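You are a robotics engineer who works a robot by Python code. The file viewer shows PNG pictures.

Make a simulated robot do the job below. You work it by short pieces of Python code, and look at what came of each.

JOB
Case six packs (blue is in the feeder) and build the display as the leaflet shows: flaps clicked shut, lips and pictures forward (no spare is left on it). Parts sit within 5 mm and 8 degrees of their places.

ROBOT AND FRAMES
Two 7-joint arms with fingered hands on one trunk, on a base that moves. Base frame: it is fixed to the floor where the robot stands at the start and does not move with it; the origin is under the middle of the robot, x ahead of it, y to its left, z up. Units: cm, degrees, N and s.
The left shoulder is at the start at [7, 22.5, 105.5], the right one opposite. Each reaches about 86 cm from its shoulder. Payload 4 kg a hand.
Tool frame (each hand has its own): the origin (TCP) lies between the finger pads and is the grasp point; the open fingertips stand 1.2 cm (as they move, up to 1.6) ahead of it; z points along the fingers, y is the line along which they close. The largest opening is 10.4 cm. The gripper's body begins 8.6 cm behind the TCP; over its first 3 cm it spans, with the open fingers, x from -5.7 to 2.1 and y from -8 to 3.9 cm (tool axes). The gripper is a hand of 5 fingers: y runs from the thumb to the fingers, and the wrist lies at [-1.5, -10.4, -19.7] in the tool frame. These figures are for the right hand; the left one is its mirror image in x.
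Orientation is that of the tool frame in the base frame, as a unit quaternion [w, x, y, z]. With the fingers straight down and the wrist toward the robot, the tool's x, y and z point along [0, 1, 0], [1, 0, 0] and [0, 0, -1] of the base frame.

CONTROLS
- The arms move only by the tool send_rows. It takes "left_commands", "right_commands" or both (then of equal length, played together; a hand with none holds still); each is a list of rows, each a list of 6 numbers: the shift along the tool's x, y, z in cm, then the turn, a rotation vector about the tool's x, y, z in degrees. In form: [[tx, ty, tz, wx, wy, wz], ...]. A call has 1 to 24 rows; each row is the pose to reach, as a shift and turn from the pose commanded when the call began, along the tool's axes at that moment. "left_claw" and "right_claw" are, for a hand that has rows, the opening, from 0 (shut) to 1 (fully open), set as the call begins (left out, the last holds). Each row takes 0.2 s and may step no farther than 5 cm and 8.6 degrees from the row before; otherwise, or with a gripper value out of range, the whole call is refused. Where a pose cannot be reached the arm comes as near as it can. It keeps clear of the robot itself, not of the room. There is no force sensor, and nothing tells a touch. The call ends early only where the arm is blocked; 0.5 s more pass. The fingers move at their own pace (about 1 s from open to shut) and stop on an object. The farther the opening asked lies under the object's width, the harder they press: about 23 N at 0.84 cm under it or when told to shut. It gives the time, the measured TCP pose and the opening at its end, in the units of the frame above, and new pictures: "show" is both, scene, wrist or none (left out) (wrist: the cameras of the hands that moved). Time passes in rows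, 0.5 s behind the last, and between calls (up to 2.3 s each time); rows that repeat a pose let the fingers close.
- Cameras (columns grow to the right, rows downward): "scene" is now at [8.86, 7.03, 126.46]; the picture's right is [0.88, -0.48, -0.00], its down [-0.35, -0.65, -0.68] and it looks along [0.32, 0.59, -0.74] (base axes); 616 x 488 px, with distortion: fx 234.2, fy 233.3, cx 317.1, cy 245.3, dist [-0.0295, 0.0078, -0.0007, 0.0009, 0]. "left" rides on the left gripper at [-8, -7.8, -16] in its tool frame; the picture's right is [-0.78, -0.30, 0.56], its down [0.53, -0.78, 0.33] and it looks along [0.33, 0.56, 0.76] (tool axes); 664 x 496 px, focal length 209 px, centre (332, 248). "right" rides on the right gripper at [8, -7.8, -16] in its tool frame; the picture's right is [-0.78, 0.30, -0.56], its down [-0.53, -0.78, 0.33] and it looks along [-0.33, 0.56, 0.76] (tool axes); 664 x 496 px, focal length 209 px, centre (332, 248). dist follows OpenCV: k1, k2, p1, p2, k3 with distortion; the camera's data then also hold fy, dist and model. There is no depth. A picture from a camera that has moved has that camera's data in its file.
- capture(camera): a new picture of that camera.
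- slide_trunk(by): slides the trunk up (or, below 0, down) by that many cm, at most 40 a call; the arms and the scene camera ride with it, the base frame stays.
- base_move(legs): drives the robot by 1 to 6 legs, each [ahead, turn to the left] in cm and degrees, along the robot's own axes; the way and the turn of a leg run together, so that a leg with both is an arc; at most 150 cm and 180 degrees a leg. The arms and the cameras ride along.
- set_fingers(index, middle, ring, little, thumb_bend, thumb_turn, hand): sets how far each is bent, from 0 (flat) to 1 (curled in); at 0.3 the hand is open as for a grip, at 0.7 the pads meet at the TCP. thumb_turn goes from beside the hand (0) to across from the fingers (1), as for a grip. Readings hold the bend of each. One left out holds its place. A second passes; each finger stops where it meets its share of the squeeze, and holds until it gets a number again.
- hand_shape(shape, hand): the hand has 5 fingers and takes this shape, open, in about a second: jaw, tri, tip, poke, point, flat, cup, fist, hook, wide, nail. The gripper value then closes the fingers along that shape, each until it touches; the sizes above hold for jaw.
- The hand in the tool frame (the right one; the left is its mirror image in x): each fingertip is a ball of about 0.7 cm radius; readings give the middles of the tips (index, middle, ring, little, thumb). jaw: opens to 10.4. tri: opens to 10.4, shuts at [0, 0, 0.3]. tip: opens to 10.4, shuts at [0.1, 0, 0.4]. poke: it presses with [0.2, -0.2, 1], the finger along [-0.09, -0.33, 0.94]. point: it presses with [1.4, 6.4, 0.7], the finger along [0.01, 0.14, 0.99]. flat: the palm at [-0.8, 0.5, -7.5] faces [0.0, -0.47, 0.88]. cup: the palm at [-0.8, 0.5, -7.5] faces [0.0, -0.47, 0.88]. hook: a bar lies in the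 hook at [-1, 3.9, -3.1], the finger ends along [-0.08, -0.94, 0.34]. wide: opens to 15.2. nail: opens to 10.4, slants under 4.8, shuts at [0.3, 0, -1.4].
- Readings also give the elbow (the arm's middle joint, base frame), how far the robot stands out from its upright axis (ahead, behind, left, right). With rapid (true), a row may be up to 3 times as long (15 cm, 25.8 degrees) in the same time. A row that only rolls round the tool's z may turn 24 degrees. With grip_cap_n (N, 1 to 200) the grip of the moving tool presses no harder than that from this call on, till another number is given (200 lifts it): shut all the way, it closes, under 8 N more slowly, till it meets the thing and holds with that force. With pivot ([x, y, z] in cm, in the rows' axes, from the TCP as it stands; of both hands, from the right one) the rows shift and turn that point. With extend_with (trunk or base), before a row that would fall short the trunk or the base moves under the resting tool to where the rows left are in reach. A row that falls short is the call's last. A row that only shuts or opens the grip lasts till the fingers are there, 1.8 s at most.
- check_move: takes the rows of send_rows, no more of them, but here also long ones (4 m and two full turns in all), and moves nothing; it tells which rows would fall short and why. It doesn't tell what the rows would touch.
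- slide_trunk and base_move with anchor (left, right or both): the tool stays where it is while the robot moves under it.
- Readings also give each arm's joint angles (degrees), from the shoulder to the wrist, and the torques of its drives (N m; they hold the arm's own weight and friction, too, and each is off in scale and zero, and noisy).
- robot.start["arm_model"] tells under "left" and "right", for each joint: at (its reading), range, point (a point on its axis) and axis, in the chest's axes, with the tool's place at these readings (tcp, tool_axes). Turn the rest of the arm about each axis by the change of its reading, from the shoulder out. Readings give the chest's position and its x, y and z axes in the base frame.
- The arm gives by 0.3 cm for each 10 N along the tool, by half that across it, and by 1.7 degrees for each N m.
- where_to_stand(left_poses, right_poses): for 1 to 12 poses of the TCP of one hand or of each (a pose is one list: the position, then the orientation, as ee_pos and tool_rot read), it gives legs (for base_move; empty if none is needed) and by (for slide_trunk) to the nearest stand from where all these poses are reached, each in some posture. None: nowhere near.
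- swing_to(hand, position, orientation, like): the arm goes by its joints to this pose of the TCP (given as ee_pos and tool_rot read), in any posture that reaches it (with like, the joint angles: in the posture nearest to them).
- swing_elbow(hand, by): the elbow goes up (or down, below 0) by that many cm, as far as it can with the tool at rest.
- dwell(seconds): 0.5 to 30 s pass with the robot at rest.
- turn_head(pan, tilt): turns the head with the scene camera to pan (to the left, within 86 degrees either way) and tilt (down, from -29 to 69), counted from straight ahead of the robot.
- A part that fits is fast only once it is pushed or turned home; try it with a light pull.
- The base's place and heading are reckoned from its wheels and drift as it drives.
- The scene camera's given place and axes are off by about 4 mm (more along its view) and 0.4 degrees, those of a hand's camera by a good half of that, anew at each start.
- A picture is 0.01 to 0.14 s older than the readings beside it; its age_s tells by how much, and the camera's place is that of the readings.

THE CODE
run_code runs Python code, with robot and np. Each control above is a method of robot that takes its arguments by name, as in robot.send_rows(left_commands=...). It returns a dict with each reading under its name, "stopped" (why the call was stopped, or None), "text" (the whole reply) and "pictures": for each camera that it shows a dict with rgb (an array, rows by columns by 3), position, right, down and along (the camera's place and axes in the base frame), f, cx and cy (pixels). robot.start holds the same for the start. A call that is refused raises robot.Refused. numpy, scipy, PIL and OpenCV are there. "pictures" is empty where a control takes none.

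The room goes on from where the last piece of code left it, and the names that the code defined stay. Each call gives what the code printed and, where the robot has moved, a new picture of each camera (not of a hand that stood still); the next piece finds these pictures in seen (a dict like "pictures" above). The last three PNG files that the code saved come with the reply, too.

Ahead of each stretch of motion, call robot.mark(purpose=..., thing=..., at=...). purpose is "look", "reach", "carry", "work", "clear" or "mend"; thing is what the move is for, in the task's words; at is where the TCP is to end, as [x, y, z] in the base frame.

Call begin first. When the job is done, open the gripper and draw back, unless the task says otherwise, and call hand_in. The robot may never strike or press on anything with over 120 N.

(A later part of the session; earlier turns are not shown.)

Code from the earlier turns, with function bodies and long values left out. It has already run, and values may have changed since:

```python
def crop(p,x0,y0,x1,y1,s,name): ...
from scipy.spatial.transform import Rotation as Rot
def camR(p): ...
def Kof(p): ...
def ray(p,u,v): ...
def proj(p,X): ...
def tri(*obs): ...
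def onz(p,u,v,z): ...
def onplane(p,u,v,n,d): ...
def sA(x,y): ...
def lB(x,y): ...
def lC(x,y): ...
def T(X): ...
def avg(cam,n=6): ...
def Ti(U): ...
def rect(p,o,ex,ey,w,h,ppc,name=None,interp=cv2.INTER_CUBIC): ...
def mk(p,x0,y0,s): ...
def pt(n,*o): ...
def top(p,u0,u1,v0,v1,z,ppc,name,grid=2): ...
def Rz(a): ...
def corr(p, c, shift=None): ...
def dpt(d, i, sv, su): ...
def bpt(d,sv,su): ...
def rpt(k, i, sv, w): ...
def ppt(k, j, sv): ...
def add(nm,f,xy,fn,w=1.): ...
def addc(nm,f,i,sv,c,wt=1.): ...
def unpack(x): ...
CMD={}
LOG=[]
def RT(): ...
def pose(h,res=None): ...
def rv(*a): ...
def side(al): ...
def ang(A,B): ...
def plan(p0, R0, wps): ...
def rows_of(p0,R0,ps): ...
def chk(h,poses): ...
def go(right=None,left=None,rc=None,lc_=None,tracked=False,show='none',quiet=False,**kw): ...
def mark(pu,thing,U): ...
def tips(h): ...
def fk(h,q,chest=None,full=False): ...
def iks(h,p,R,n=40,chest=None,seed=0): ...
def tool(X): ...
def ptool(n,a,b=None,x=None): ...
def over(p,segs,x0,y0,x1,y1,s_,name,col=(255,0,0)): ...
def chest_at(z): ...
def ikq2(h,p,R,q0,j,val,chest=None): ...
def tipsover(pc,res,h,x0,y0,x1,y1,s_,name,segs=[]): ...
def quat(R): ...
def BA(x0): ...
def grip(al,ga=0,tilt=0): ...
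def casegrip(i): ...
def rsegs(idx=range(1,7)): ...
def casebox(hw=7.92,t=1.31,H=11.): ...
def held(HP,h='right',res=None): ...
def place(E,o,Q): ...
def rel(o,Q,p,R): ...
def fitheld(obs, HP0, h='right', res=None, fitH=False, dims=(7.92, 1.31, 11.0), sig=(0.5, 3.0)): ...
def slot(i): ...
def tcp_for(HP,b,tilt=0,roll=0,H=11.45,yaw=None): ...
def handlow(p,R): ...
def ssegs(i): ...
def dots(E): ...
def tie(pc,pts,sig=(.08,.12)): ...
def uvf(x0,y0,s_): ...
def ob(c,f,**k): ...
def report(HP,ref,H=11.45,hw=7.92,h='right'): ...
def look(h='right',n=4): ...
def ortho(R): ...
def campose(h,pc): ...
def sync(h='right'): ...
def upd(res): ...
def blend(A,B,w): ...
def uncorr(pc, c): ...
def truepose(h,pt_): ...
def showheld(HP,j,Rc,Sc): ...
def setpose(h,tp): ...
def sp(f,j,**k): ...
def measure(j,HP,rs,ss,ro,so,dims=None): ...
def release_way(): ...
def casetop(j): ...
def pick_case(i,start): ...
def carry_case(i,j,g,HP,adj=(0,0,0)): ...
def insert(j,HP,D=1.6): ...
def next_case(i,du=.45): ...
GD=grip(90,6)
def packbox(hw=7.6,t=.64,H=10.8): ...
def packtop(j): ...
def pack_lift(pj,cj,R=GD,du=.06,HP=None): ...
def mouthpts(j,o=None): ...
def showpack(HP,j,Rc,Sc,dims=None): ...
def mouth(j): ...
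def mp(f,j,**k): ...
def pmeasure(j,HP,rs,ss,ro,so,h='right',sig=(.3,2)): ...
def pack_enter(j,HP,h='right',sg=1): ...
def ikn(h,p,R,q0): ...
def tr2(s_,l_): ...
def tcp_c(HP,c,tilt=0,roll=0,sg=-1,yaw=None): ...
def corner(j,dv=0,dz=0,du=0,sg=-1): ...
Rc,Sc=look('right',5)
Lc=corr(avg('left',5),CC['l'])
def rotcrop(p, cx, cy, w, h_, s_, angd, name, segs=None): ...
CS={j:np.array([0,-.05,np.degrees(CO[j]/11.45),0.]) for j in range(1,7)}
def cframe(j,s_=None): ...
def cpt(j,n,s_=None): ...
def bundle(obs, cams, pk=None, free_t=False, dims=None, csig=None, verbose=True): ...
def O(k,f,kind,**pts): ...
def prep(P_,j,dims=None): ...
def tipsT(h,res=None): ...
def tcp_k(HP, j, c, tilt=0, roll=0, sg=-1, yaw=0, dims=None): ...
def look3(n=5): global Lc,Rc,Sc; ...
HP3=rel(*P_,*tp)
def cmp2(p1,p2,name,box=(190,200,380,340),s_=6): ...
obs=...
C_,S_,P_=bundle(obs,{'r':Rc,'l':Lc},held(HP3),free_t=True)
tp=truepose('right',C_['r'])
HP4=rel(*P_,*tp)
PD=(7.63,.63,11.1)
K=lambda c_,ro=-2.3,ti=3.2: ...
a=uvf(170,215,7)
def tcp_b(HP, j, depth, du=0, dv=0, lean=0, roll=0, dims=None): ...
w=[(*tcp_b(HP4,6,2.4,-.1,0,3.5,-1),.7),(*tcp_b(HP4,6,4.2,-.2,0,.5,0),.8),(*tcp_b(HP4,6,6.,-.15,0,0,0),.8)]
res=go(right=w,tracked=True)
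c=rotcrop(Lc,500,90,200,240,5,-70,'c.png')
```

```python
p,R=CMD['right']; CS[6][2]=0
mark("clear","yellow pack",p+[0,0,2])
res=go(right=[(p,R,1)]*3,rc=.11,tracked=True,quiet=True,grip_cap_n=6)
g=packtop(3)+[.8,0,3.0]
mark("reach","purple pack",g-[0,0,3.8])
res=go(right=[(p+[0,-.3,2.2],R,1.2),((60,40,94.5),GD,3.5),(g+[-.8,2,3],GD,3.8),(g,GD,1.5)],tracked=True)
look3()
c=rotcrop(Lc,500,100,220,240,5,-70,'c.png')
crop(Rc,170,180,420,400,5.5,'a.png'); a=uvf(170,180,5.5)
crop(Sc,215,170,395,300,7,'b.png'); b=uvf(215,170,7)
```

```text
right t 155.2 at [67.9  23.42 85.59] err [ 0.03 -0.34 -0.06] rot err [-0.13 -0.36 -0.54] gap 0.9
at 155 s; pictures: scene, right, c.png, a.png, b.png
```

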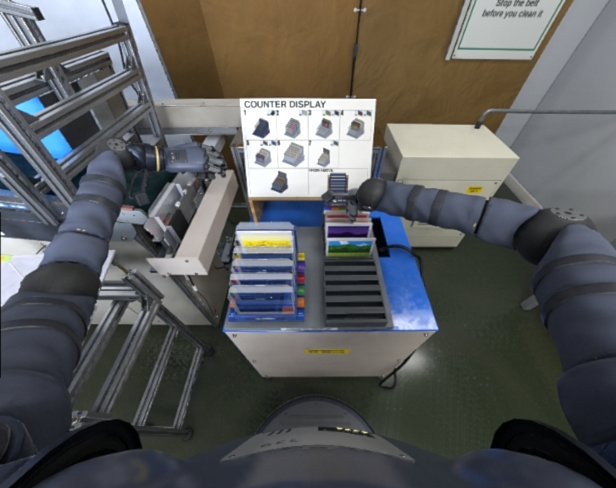

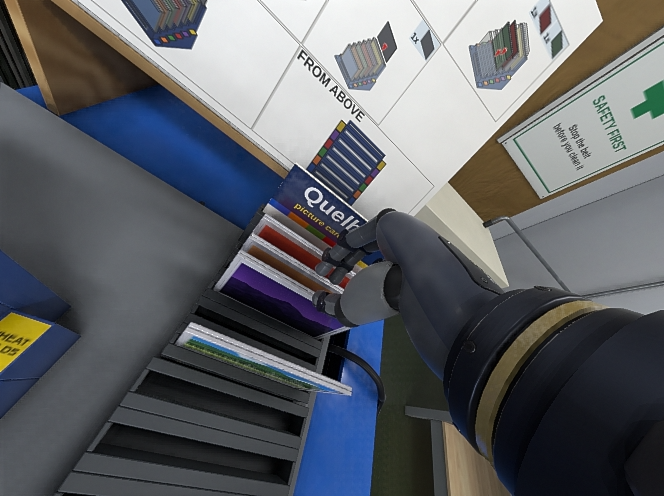

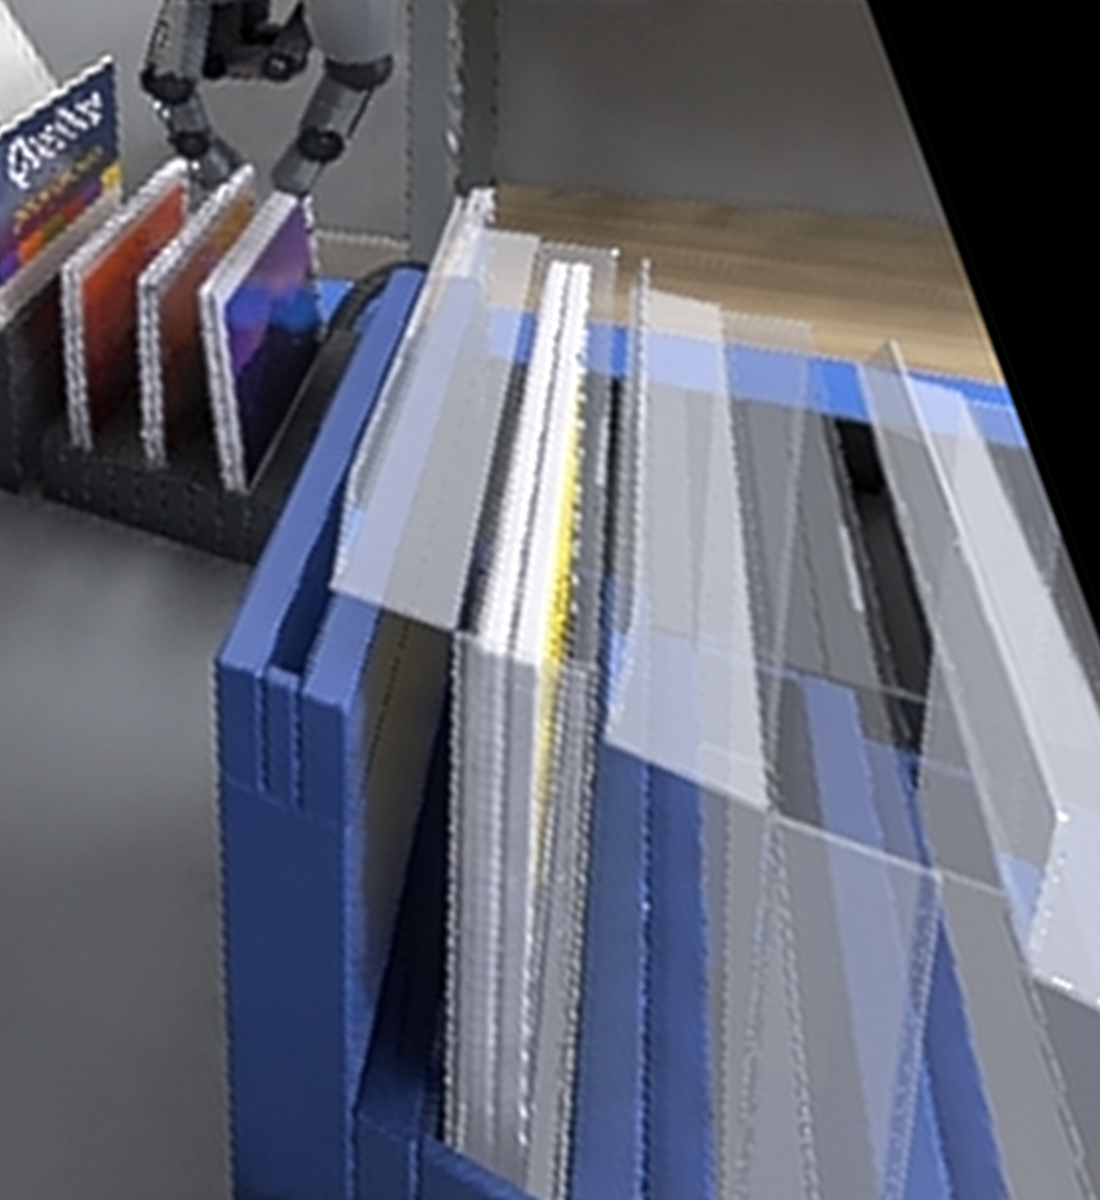

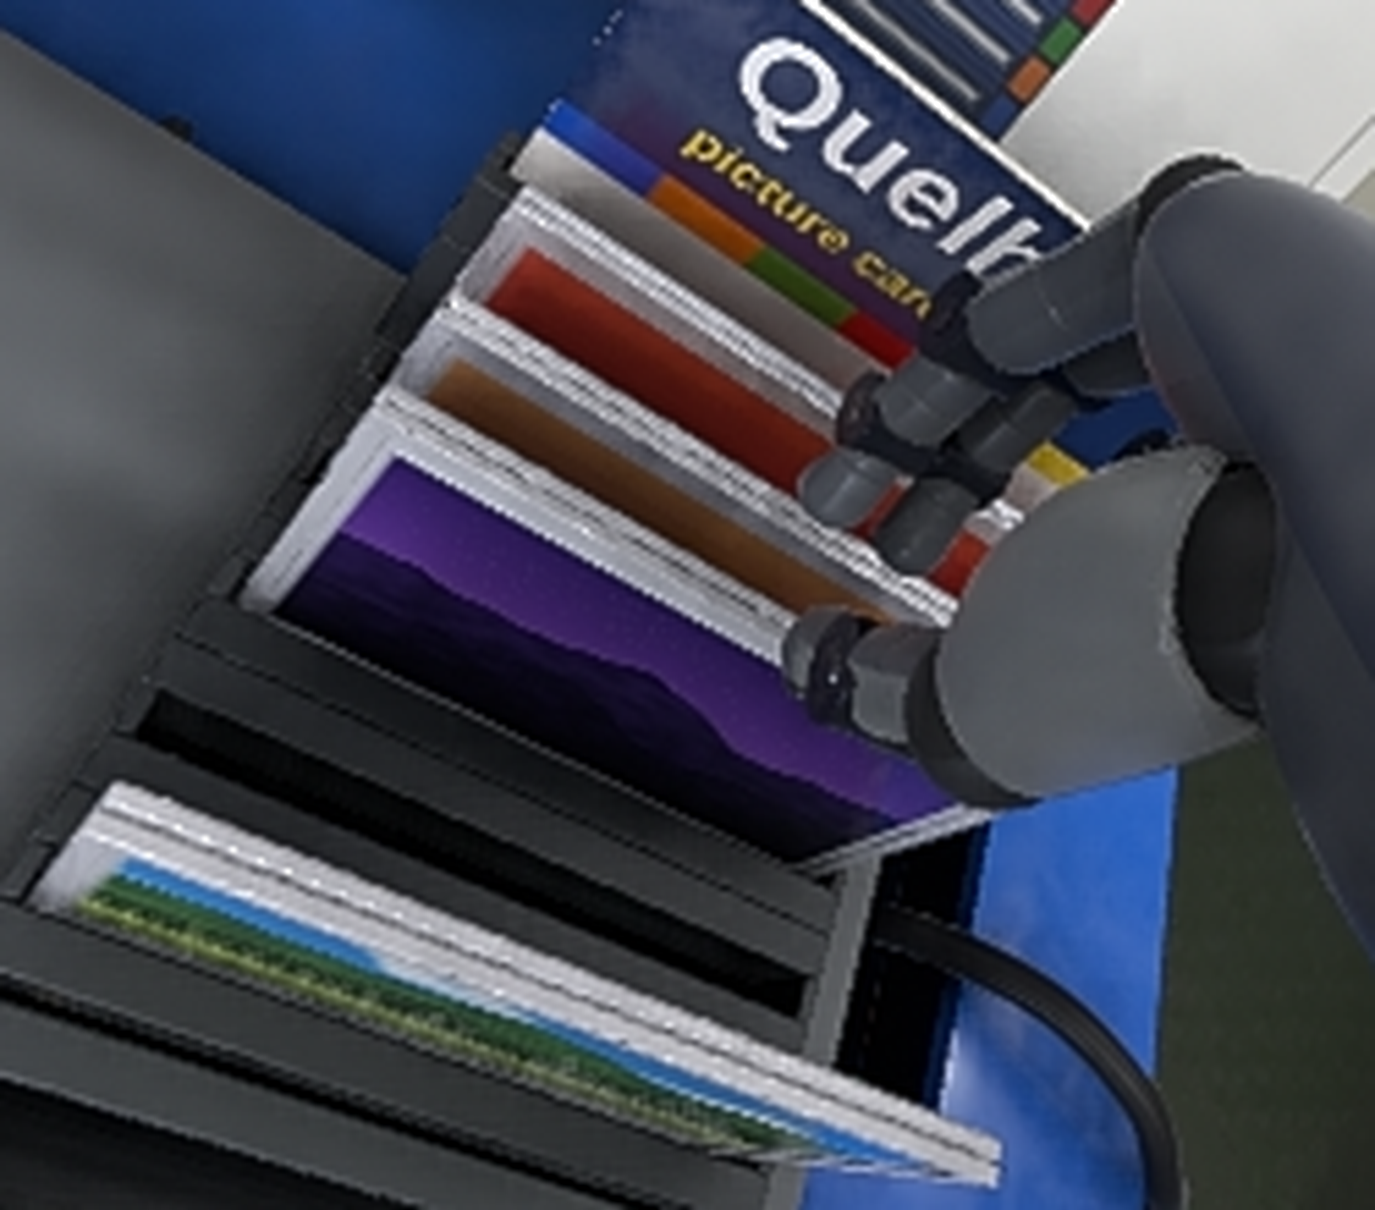

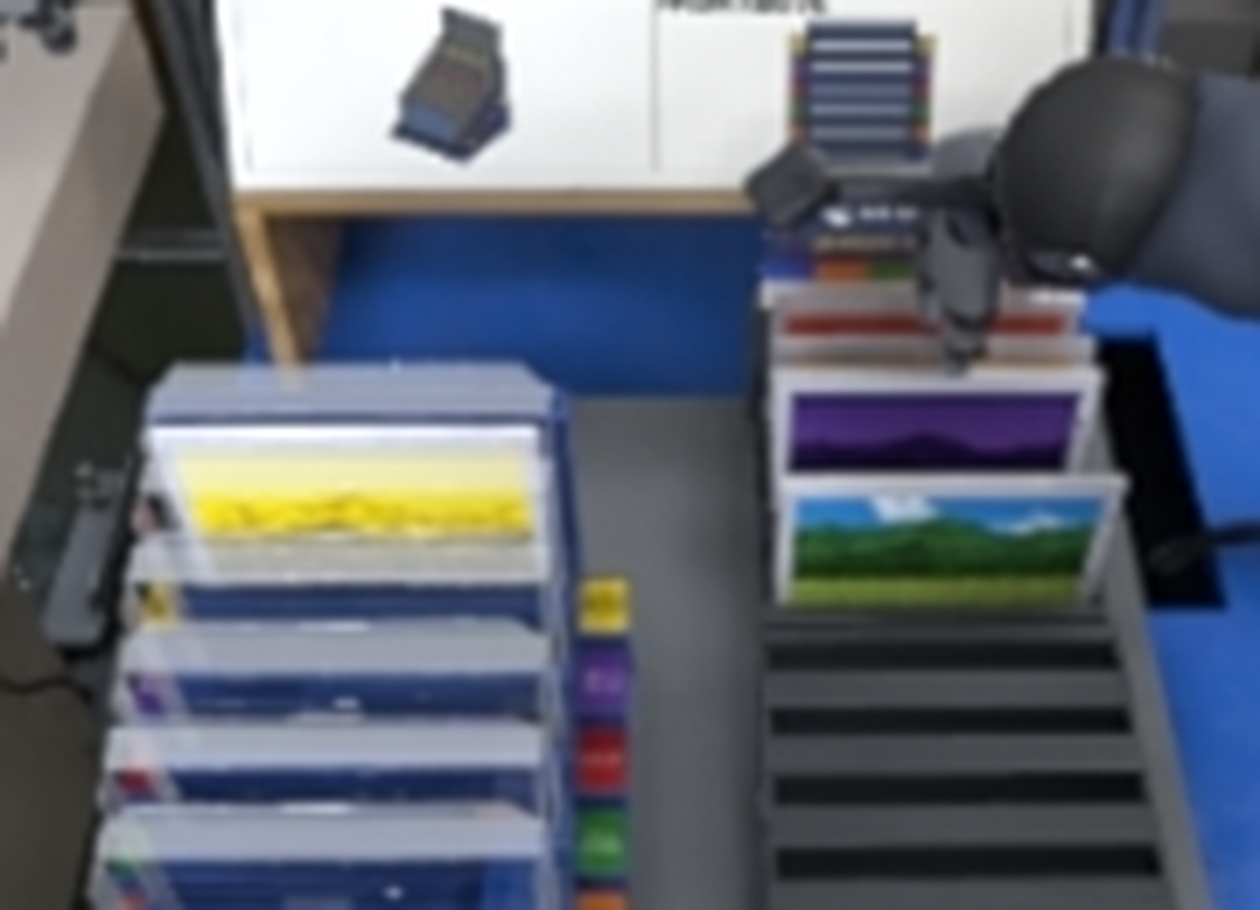

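```python
def ptp(j,su,sv): return packtop(j)+[su*PD[1]/2,sv*PD[0],0]
pts=[(Ti(ptp(4,-1,1)),a(440,322)),(Ti(ptp(4,1,1)),a(455,298)),(Ti(ptp(5,-1,1)),a(513,212)),(Ti(ptp(5,1,1)),a(528,190)),(Ti(ptp(1,-1,1)),a(95,815)),(Ti(ptp(1,1,1)),a(117,780)),(Ti(ptp(1,-1,-1)),a(997,1186)),(Ti(ptp(1,1,-1)),a(1000,1143))]
Rt=tie(Rc,pts,(.2,.25)); tp=truepose('right',Rt); print(tp[0]-CMD['right'][0],np.degrees(Rot.from_matrix(tp[1]@CMD['right'][1].T).as_rotvec()))
for xy in [(378,415),(390,390),(440,322),(455,298),(513,212),(528,190),(95,815),(997,1186)]: print(T(onz(Rt,*a(*xy),82.63)))
print(packtop(3))
print('slot2',[T(onz(Rt,*a(*xy),74.6)) for xy in [(135,738),(163,690),(812,980),(803,1017)]])
```

```text
tie [ 0.09  0.04 -0.22  0.41 -0.24 -0.23] res [-0.45 -0.3  -0.08 -0.45  0.02 -0.3  -0.12 -0.08 -0.62  1.59  1.36 -0.76 -0.46 -0.05  0.16 -0.02]
[-0.04 -0.2   0.18] [ 0.01 -0.45  0.09]
[67.62 31.32 82.63]
[68.12 31.39 82.63]
[69.76 31.34 82.63]
[70.36 31.36 82.63]
[72.73 31.37 82.63]
[73.39 31.38 82.63]
[60.87 31.42 82.63]
[60.78 16.06 82.63]
[67.07 23.76 82.65]
slot2 [array([63.51, 31.58, 74.6 ]), array([64.47, 31.66, 74.6 ]), array([64.5 , 15.89, 74.6 ]), array([63.69, 15.87, 74.6 ])]
at 155 s; pictures: none, as the robot has not moved
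```

```python
setpose('right',tp)
def fetch(pj,cj,ub,vc,R=GD,cap=10,lean=-3.6,left=None,d=1.3):
    # ub: present u of the pack's top centre
    t0=packtop(pj); Q=rv(0,lean,0); o=np.array([t0[0]+9.55*np.sin(np.radians(lean)),vc,t0[2]])
    g=o+Q@[0,-.2,-d]; v=g[1]; z=t0[2]
    res=go(right=[((ub-.02,v,z+1.3),R,1.1),((ub-.1,v,z+.3),R,.6),(((ub+g[0])/2-.15,v,z-.25),R,.45),(g+[0,0,.4],R,.45),(g,R,.5)],tracked=True,quiet=True,show='wrist'); Rg=res['pictures']['right']
    HP=rel(o,Q,g,R); p1,R1=tcp_k(HP,cj,(0,-.45,.85),0,-3,sg=1)
    mark("carry","pack to case %d"%cj,p1-[0,0,9])
    zc=max(p1[2]+2.2,97)
    w=[(g,R,1)]*4+[(g+[.15,0,3.4],R,1.15),(g+[.2,0,12],R,2.9),([g[0]-1.5,g[1]+2,max(96,zc-3.5)],R,3.2),([p1[0]-.3,g[1]+8,zc],R1,3.4),(p1+[-.2,-1,zc-p1[2]],R1,3.8),(p1,R1,1.)]
    res=go(right=w,left=left,rc=0,grip_cap_n=cap,tracked=True); print(res['right_joint angles'],res['right_finger_gap'],res['right_fingertips']); return HP,Rg
def views(j,HP=None):
    global a,b,c
    look3(); m=cframe(j)[0]
    D_=[[Ti(cpt(k,n))] for k in (j,) for n in ('LF','LH','LP','RF','RH','RP')]
    uv=proj(Lc,Ti(m+[0,5,3]))[0]; c=rotcrop(Lc,uv[0],uv[1],150,200,6.5,-70,'c.png')
    crop(Rc,170,215,370,395,7,'a.png'); a=uvf(170,215,7)
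    y0=int(proj(Sc,Ti(m))[0,1])-60; crop(Sc,205,y0,325,y0+95,10,'b.png'); b=uvf(205,y0,10)
HP,Rg=fetch(3,5,67.88,23.72)
views(5)
```

```text
right t 163.2 at [54.41 48.74 99.93] err [ 0.23 -0.18  0.01] rot err [-0.08  0.43 -0.25] gap 0.3
[94.8, -5.1, -89.9, 82.8, 55.7, -91.0, 86.0] 0.3 [[0.99, 0.73, 0.43], [-0.92, 0.75, 0.3], [-2.5, -0.42, -6.58], [-3.72, -0.67, -6.98], [0.02, -0.99, 0.31]]
at 163 s; pictures: scene, right, c.png, a.png, b.png
```

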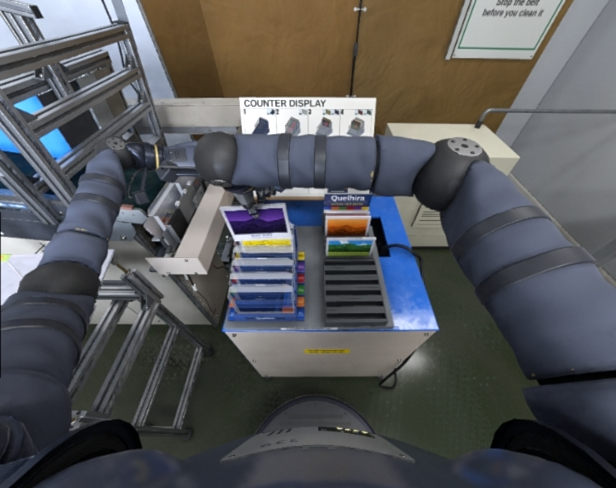

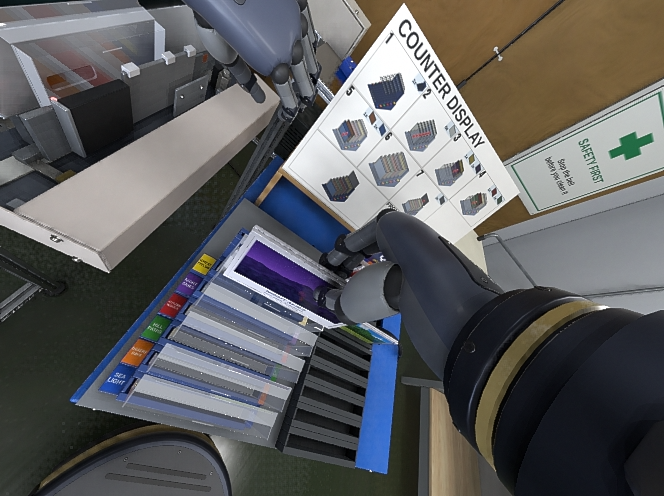

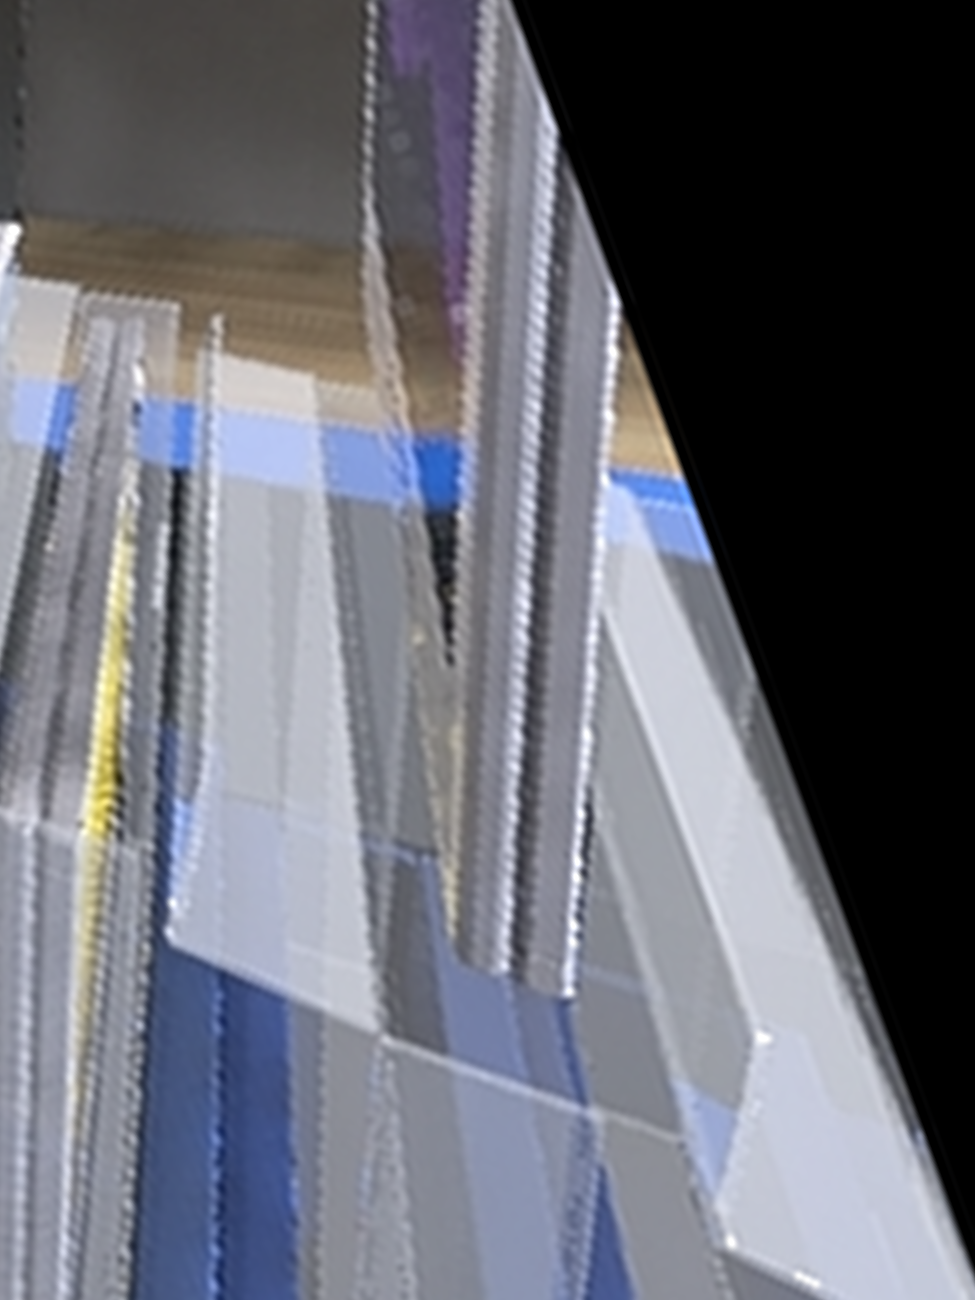

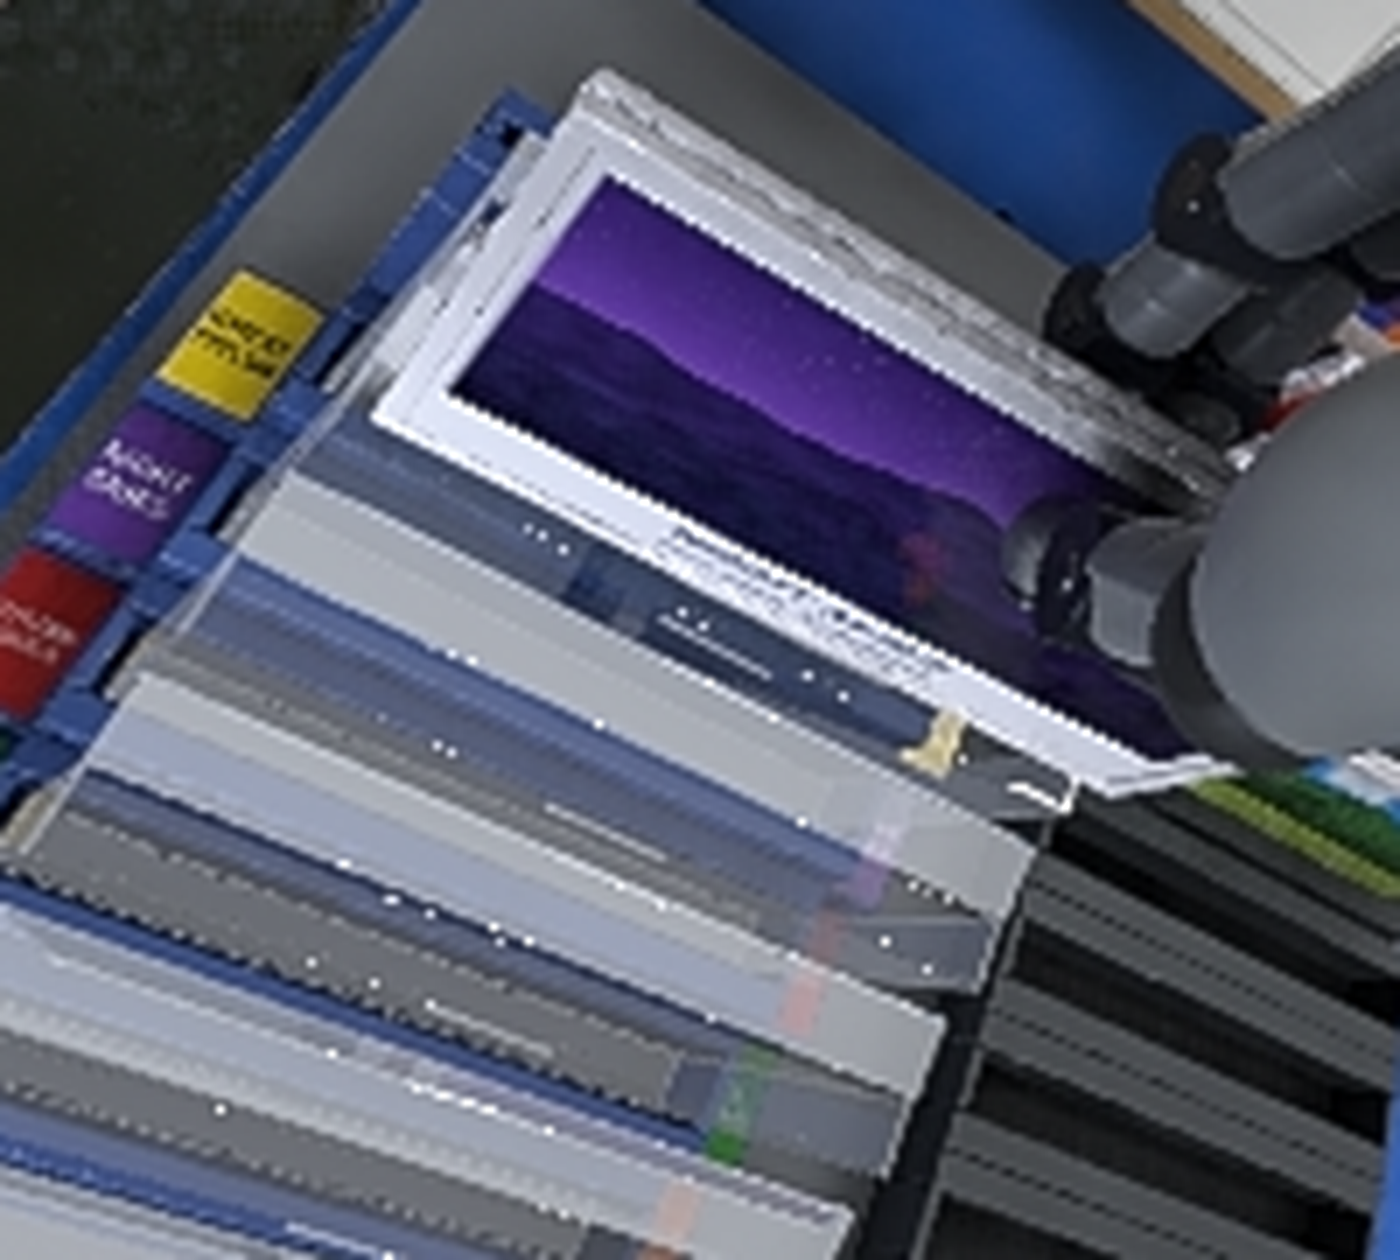

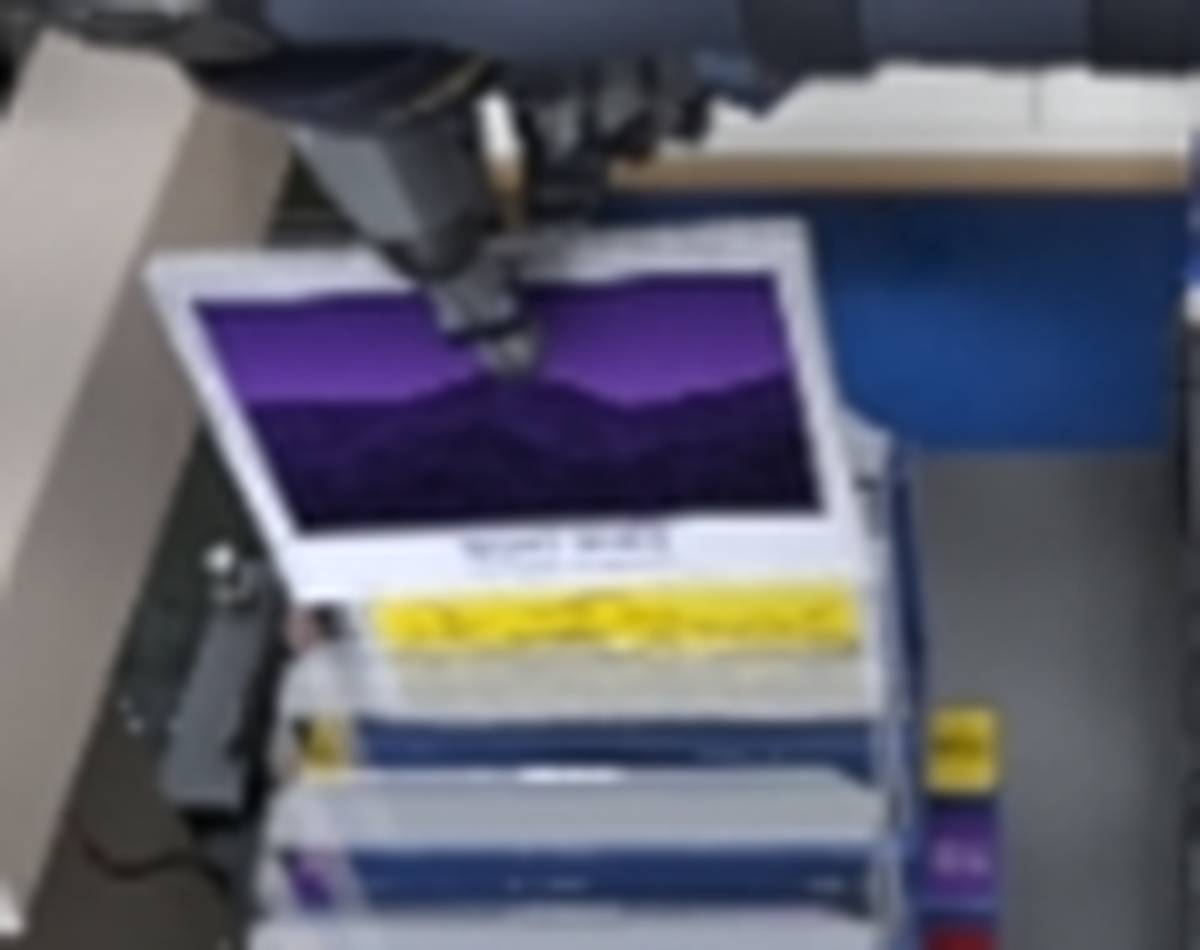

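```python
def fitall(obs,HP,j,h='right',**k):
    cams={k_:v for k_,v in (('r',Rc),('l',Lc),('s',Sc)) if any(o[0]==k_ for o in obs)}
    C_,S_,P_=bundle(obs,cams,held(HP,h),**k); CS.update(S_); prep(P_,j,k.get('dims'))
    tp=truepose(h,C_[h[0]]); print('true-cmd',tp[0]-CMD[h][0],np.degrees(Rot.from_matrix(tp[1]@CMD[h][1].T).as_rotvec()))
    print('pinch in pack',P_[1].T@(tp[0]+tp[1]@[0,0,.35]-P_[0])); setpose(h,tp); return rel(*P_,*tp)
obs=O('l',c,5,LH=(385,1038),LF=(597,1112),LP=(168,940),RP=(200,352),RH=(315,375))+O('l',c,6,RF=(180,303),RH=(80,288),LF=(150,852))+O('l',c,4,LP=(727,1247))+O('l',c,'P',BLF=(572,998),BLR=(455,960),BRR=(365,245))
obs+=O('r',a,5,RF=(1070,810))+O('r',a,4,LP=(285,472),LH=(232,552),RP=(1037,847),RH=(997,915),RF=(977,992))+O('r',a,3,LP=(140,672),LH=(85,768),RP=(945,1020),RH=(912,1095),RF=(888,1175))+O('r',a,'P',TLF=(578,112),TLH=(600,68),BLF=(372,417),BRF=(1105,798))
obs+=O('s',b,'P',TLF=(145,270),TRF=(805,225),BLF=(290,603),BRF=(868,582))+O('s',b,4,LH=(268,848),RH=(882,845))+O('s',b,5,RH=(885,715))
HP=fitall(obs,HP,5)
```

```text
rms 6.7 bad [('l', 5, 'LH', [-2.0, 0.6]), ('l', 'P', 'BLF', [-1.9, 0.1]), ('l', 'P', 'BRR', [12.9, 1.8]), ('r', 4, 'RP', [-3.0, -0.0]), ('r', 4, 'RH', [1.0, 1.8]), ('r', 3, 'LP', [2.3, 1.0]), ('r', 'P', 'BRF', [2.7, 0.1]), ('s', 'P', 'TRF', [-0.4, 5.3]), ('s', 4, 'LH', [2.2, -31.4]), ('s', 4, 'RH', [-1.3, -30.7]), ('s', 5, 'RH', [-0.5, -30.5])]
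{'r': [-0.22, -0.13, -0.31, -0.21, -0.12, -0.03], 'l': [0.07, 0.12, -0.15, 0.05, 0.17, 0.31], 's': [-0.02, 0.02, 0.04, 0.0, -0.01, -0.05]}
{3: [-0.0, -0.1, -1.43, 0.05], 4: [0.01, -0.07, -1.25, -0.17], 5: [0.0, -0.12, -0.12, -0.04], 6: [-0.01, -0.09, -1.87, 0.26]} dims [ 7.63  0.63 11.1 ]
in case frame: rot [-3.39  2.41 -0.43] BL [-0.15 -0.14  0.8 ] BR [-0.25 -0.11  1.71]
true-cmd [ 0.03  0.22 -0.07] [ 0.02  0.65 -0.41]
pinch in pack [-0.1  -0.37 -1.73]
at 163 s; pictures: none, as the robot has not moved
```

```python
obs=[o for o in obs if not(o[0]=='s' and o[2]!='P')]+O('s',b,3,LH=(268,848),RH=(882,845))+O('s',b,4,RH=(885,715))
C_,S_,P_=bundle(obs,{'r':Rc,'l':Lc,'s':Sc},held(HP)); prep(P_,5)
E=place(casebox(*PD),*P_); uv=proj(Lc,Ti(cframe(5)[0]+[0,5,3]))[0]
rotcrop(C_['l'],uv[0],uv[1],150,200,6.5,-70,'c.png',dots(E))
y0=int(proj(Sc,Ti(cframe(5)[0]))[0,1])-60; over(C_['s'],dots(E),205,y0,325,y0+95,10,'b.png')
over(C_['r'],dots(E),170,215,370,395,7,'a.png')
```

```text
rms 1.94 bad [('l', 5, 'LH', [-2.0, 0.5]), ('l', 'P', 'BRR', [13.4, 1.3]), ('r', 4, 'RP', [-3.1, -0.1]), ('r', 3, 'LP', [2.6, 1.1]), ('r', 'P', 'BRF', [1.9, 0.5]), ('s', 'P', 'TRF', [-0.1, 4.2]), ('s', 'P', 'BLF', [1.8, -0.4])]
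{'r': [-0.25, -0.13, -0.3, -0.14, -0.03, -0.09], 'l': [0.11, 0.14, -0.11, 0.02, 0.12, 0.28], 's': [-0.03, 0.05, 0.02, -0.1, -0.05, 0.01]}
{3: [-0.0, -0.13, -1.15, 0.1], 4: [0.02, -0.08, -0.94, -0.11], 5: [-0.0, -0.1, 0.2, 0.0], 6: [-0.0, -0.06, -1.61, 0.33]} dims [ 7.63  0.63 11.1 ]
in case frame: rot [-3.43  2.33 -0.5 ] BL [-0.1  -0.14  0.76] BR [-0.22 -0.11  1.68]
at 163 s; pictures: c.png, b.png, a.png
```

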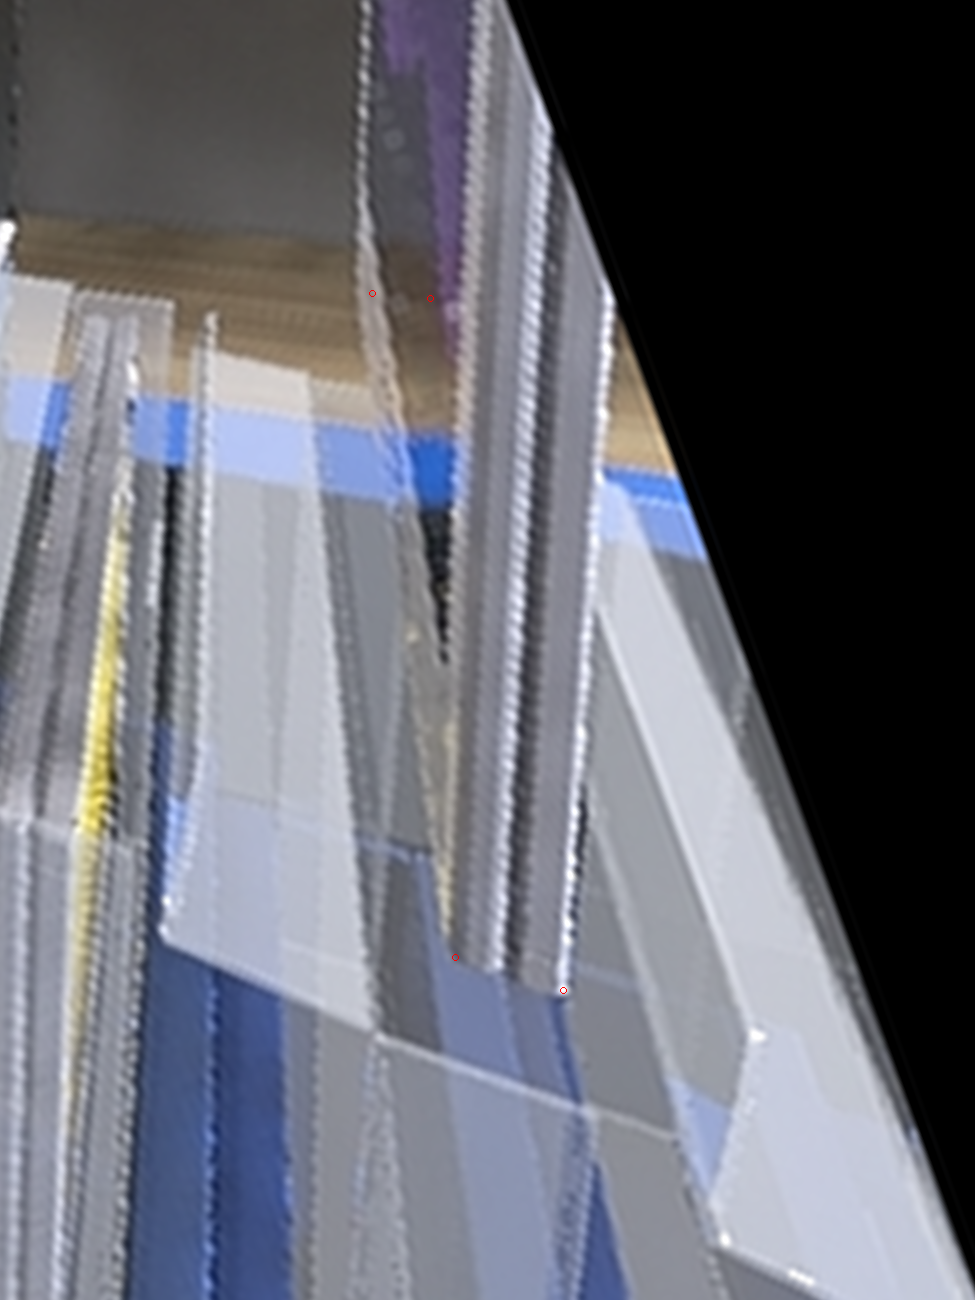

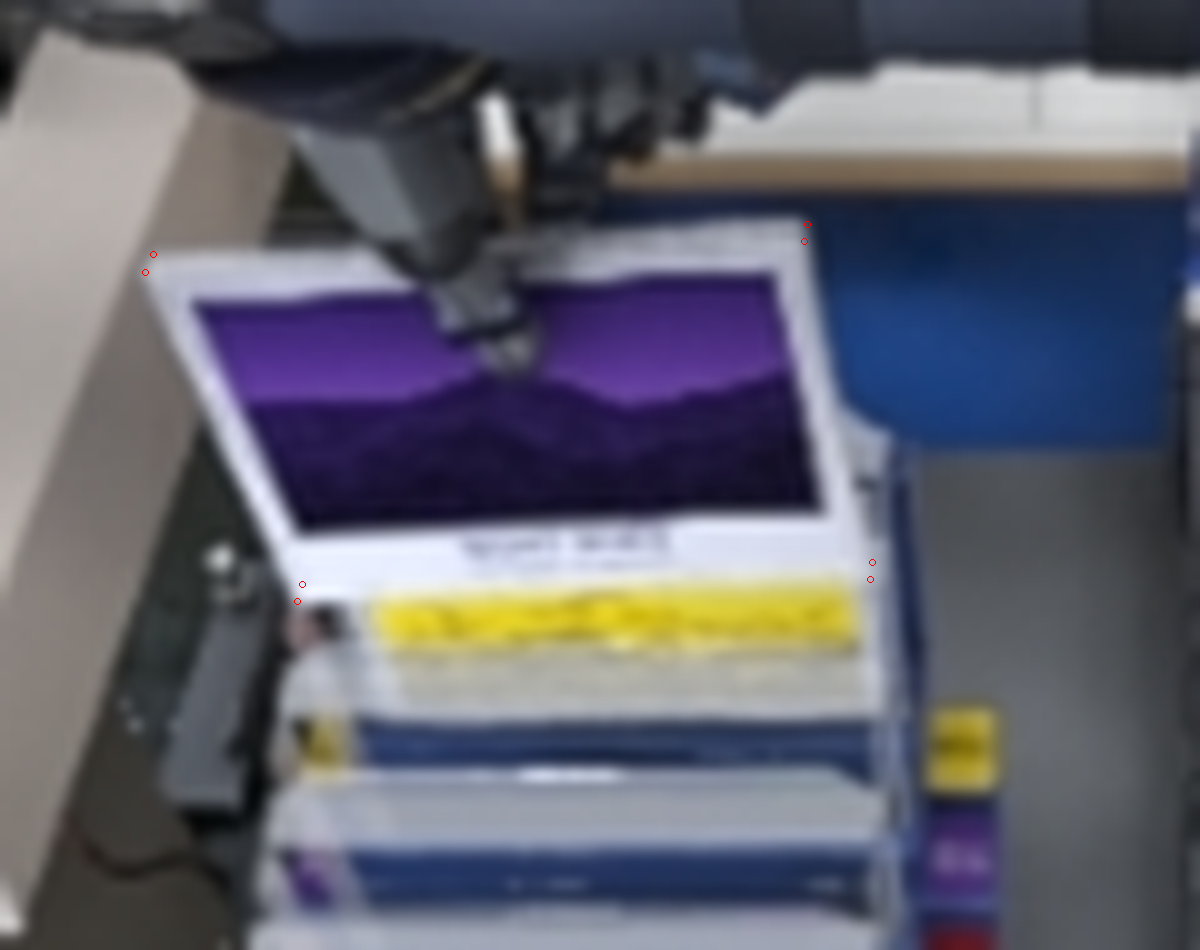

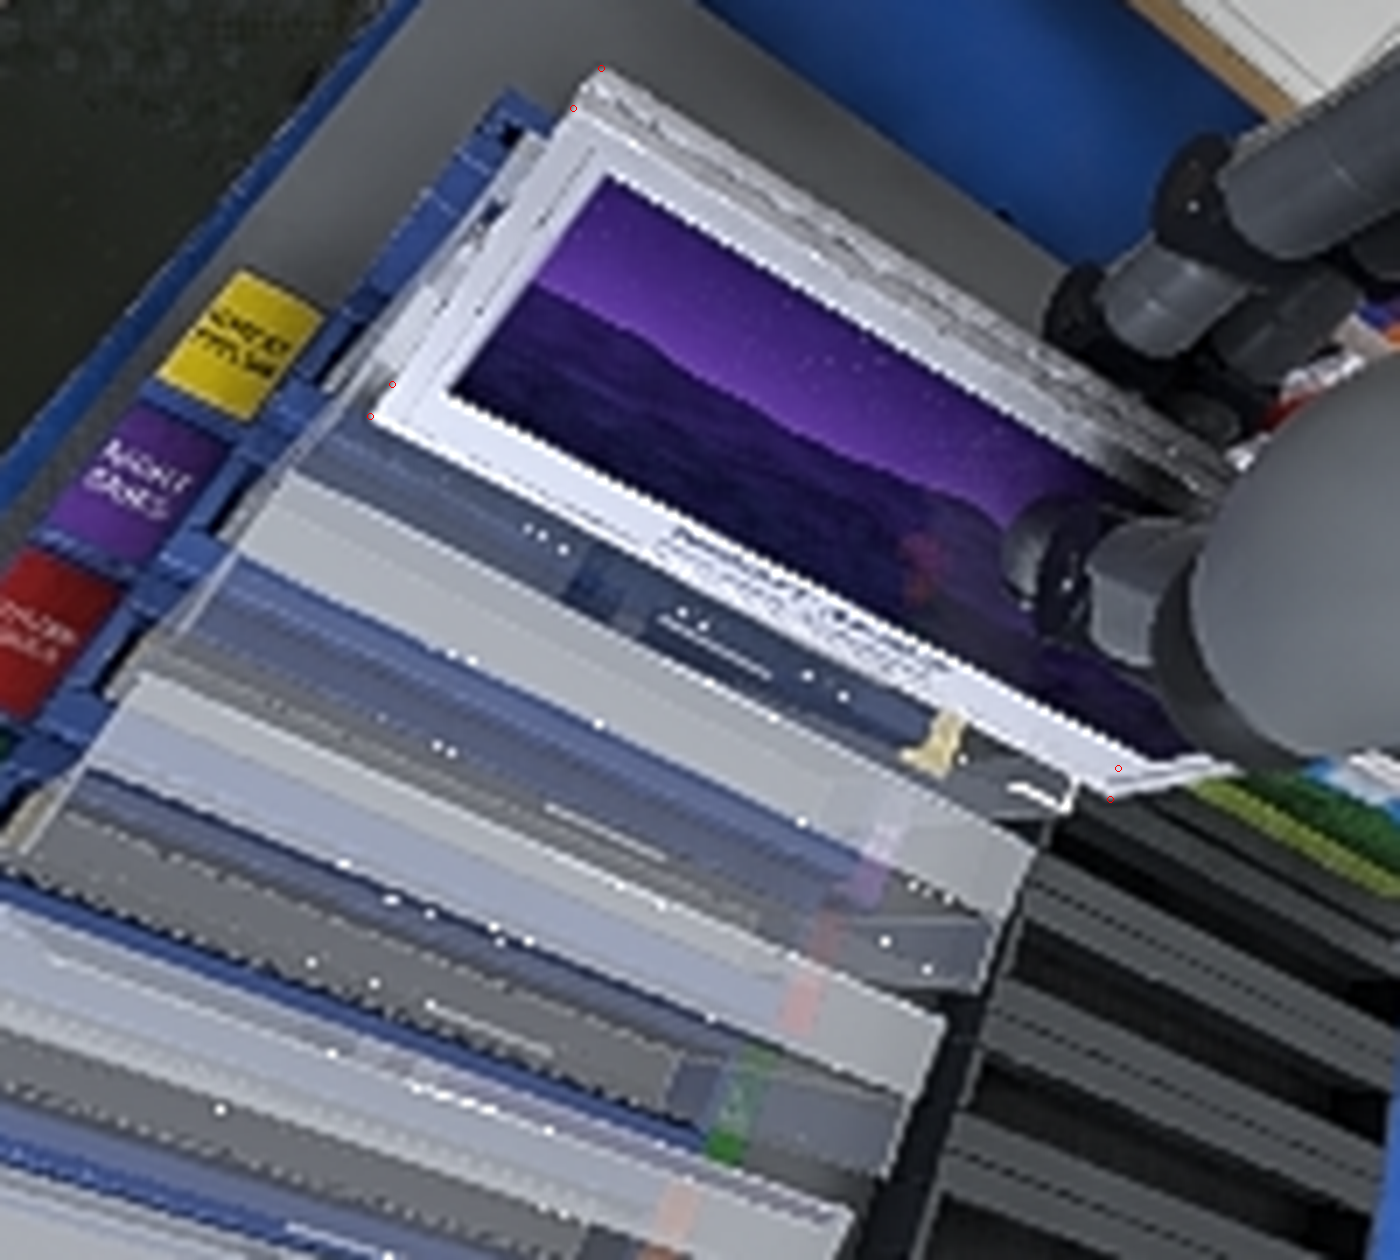

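```python
CS.update(S_)
def enter(HP,j,ro=-3.4,ti=-1.,h='right',sg=1):
    K=lambda c_,r_=ro: tcp_k(HP,j,c_,ti,r_,sg=sg)
    mark("carry","pack into case %d"%j,K((0,0,-7.5))[0])
    res=go(**{h:[(*K((0,-.28*sg,.25)),.35),(*K((0,-.22*sg,-.4)),.33),(*K((0,.15*sg,-.7)),.3),(*K((0,.1*sg,-1.9),ro*.8),.42)]},tracked=True); print(res[h+'_finger_gap'],res[h+'_fingertips']); return res
enter(HP,5); views(5)
```

```text
right t 166.0 at [54.6  48.94 96.98] err [ 0.32 -0.34 -0.09] rot err [ 0.23 -0.52  0.1 ] gap 0.2
0.2 [[0.99, 0.73, 0.43], [-0.85, 0.82, 0.36], [-2.5, -0.42, -6.58], [-3.72, -0.67, -6.98], [-0.01, -1.09, 0.36]]
at 166 s; pictures: scene, right, c.png, a.png, b.png
```

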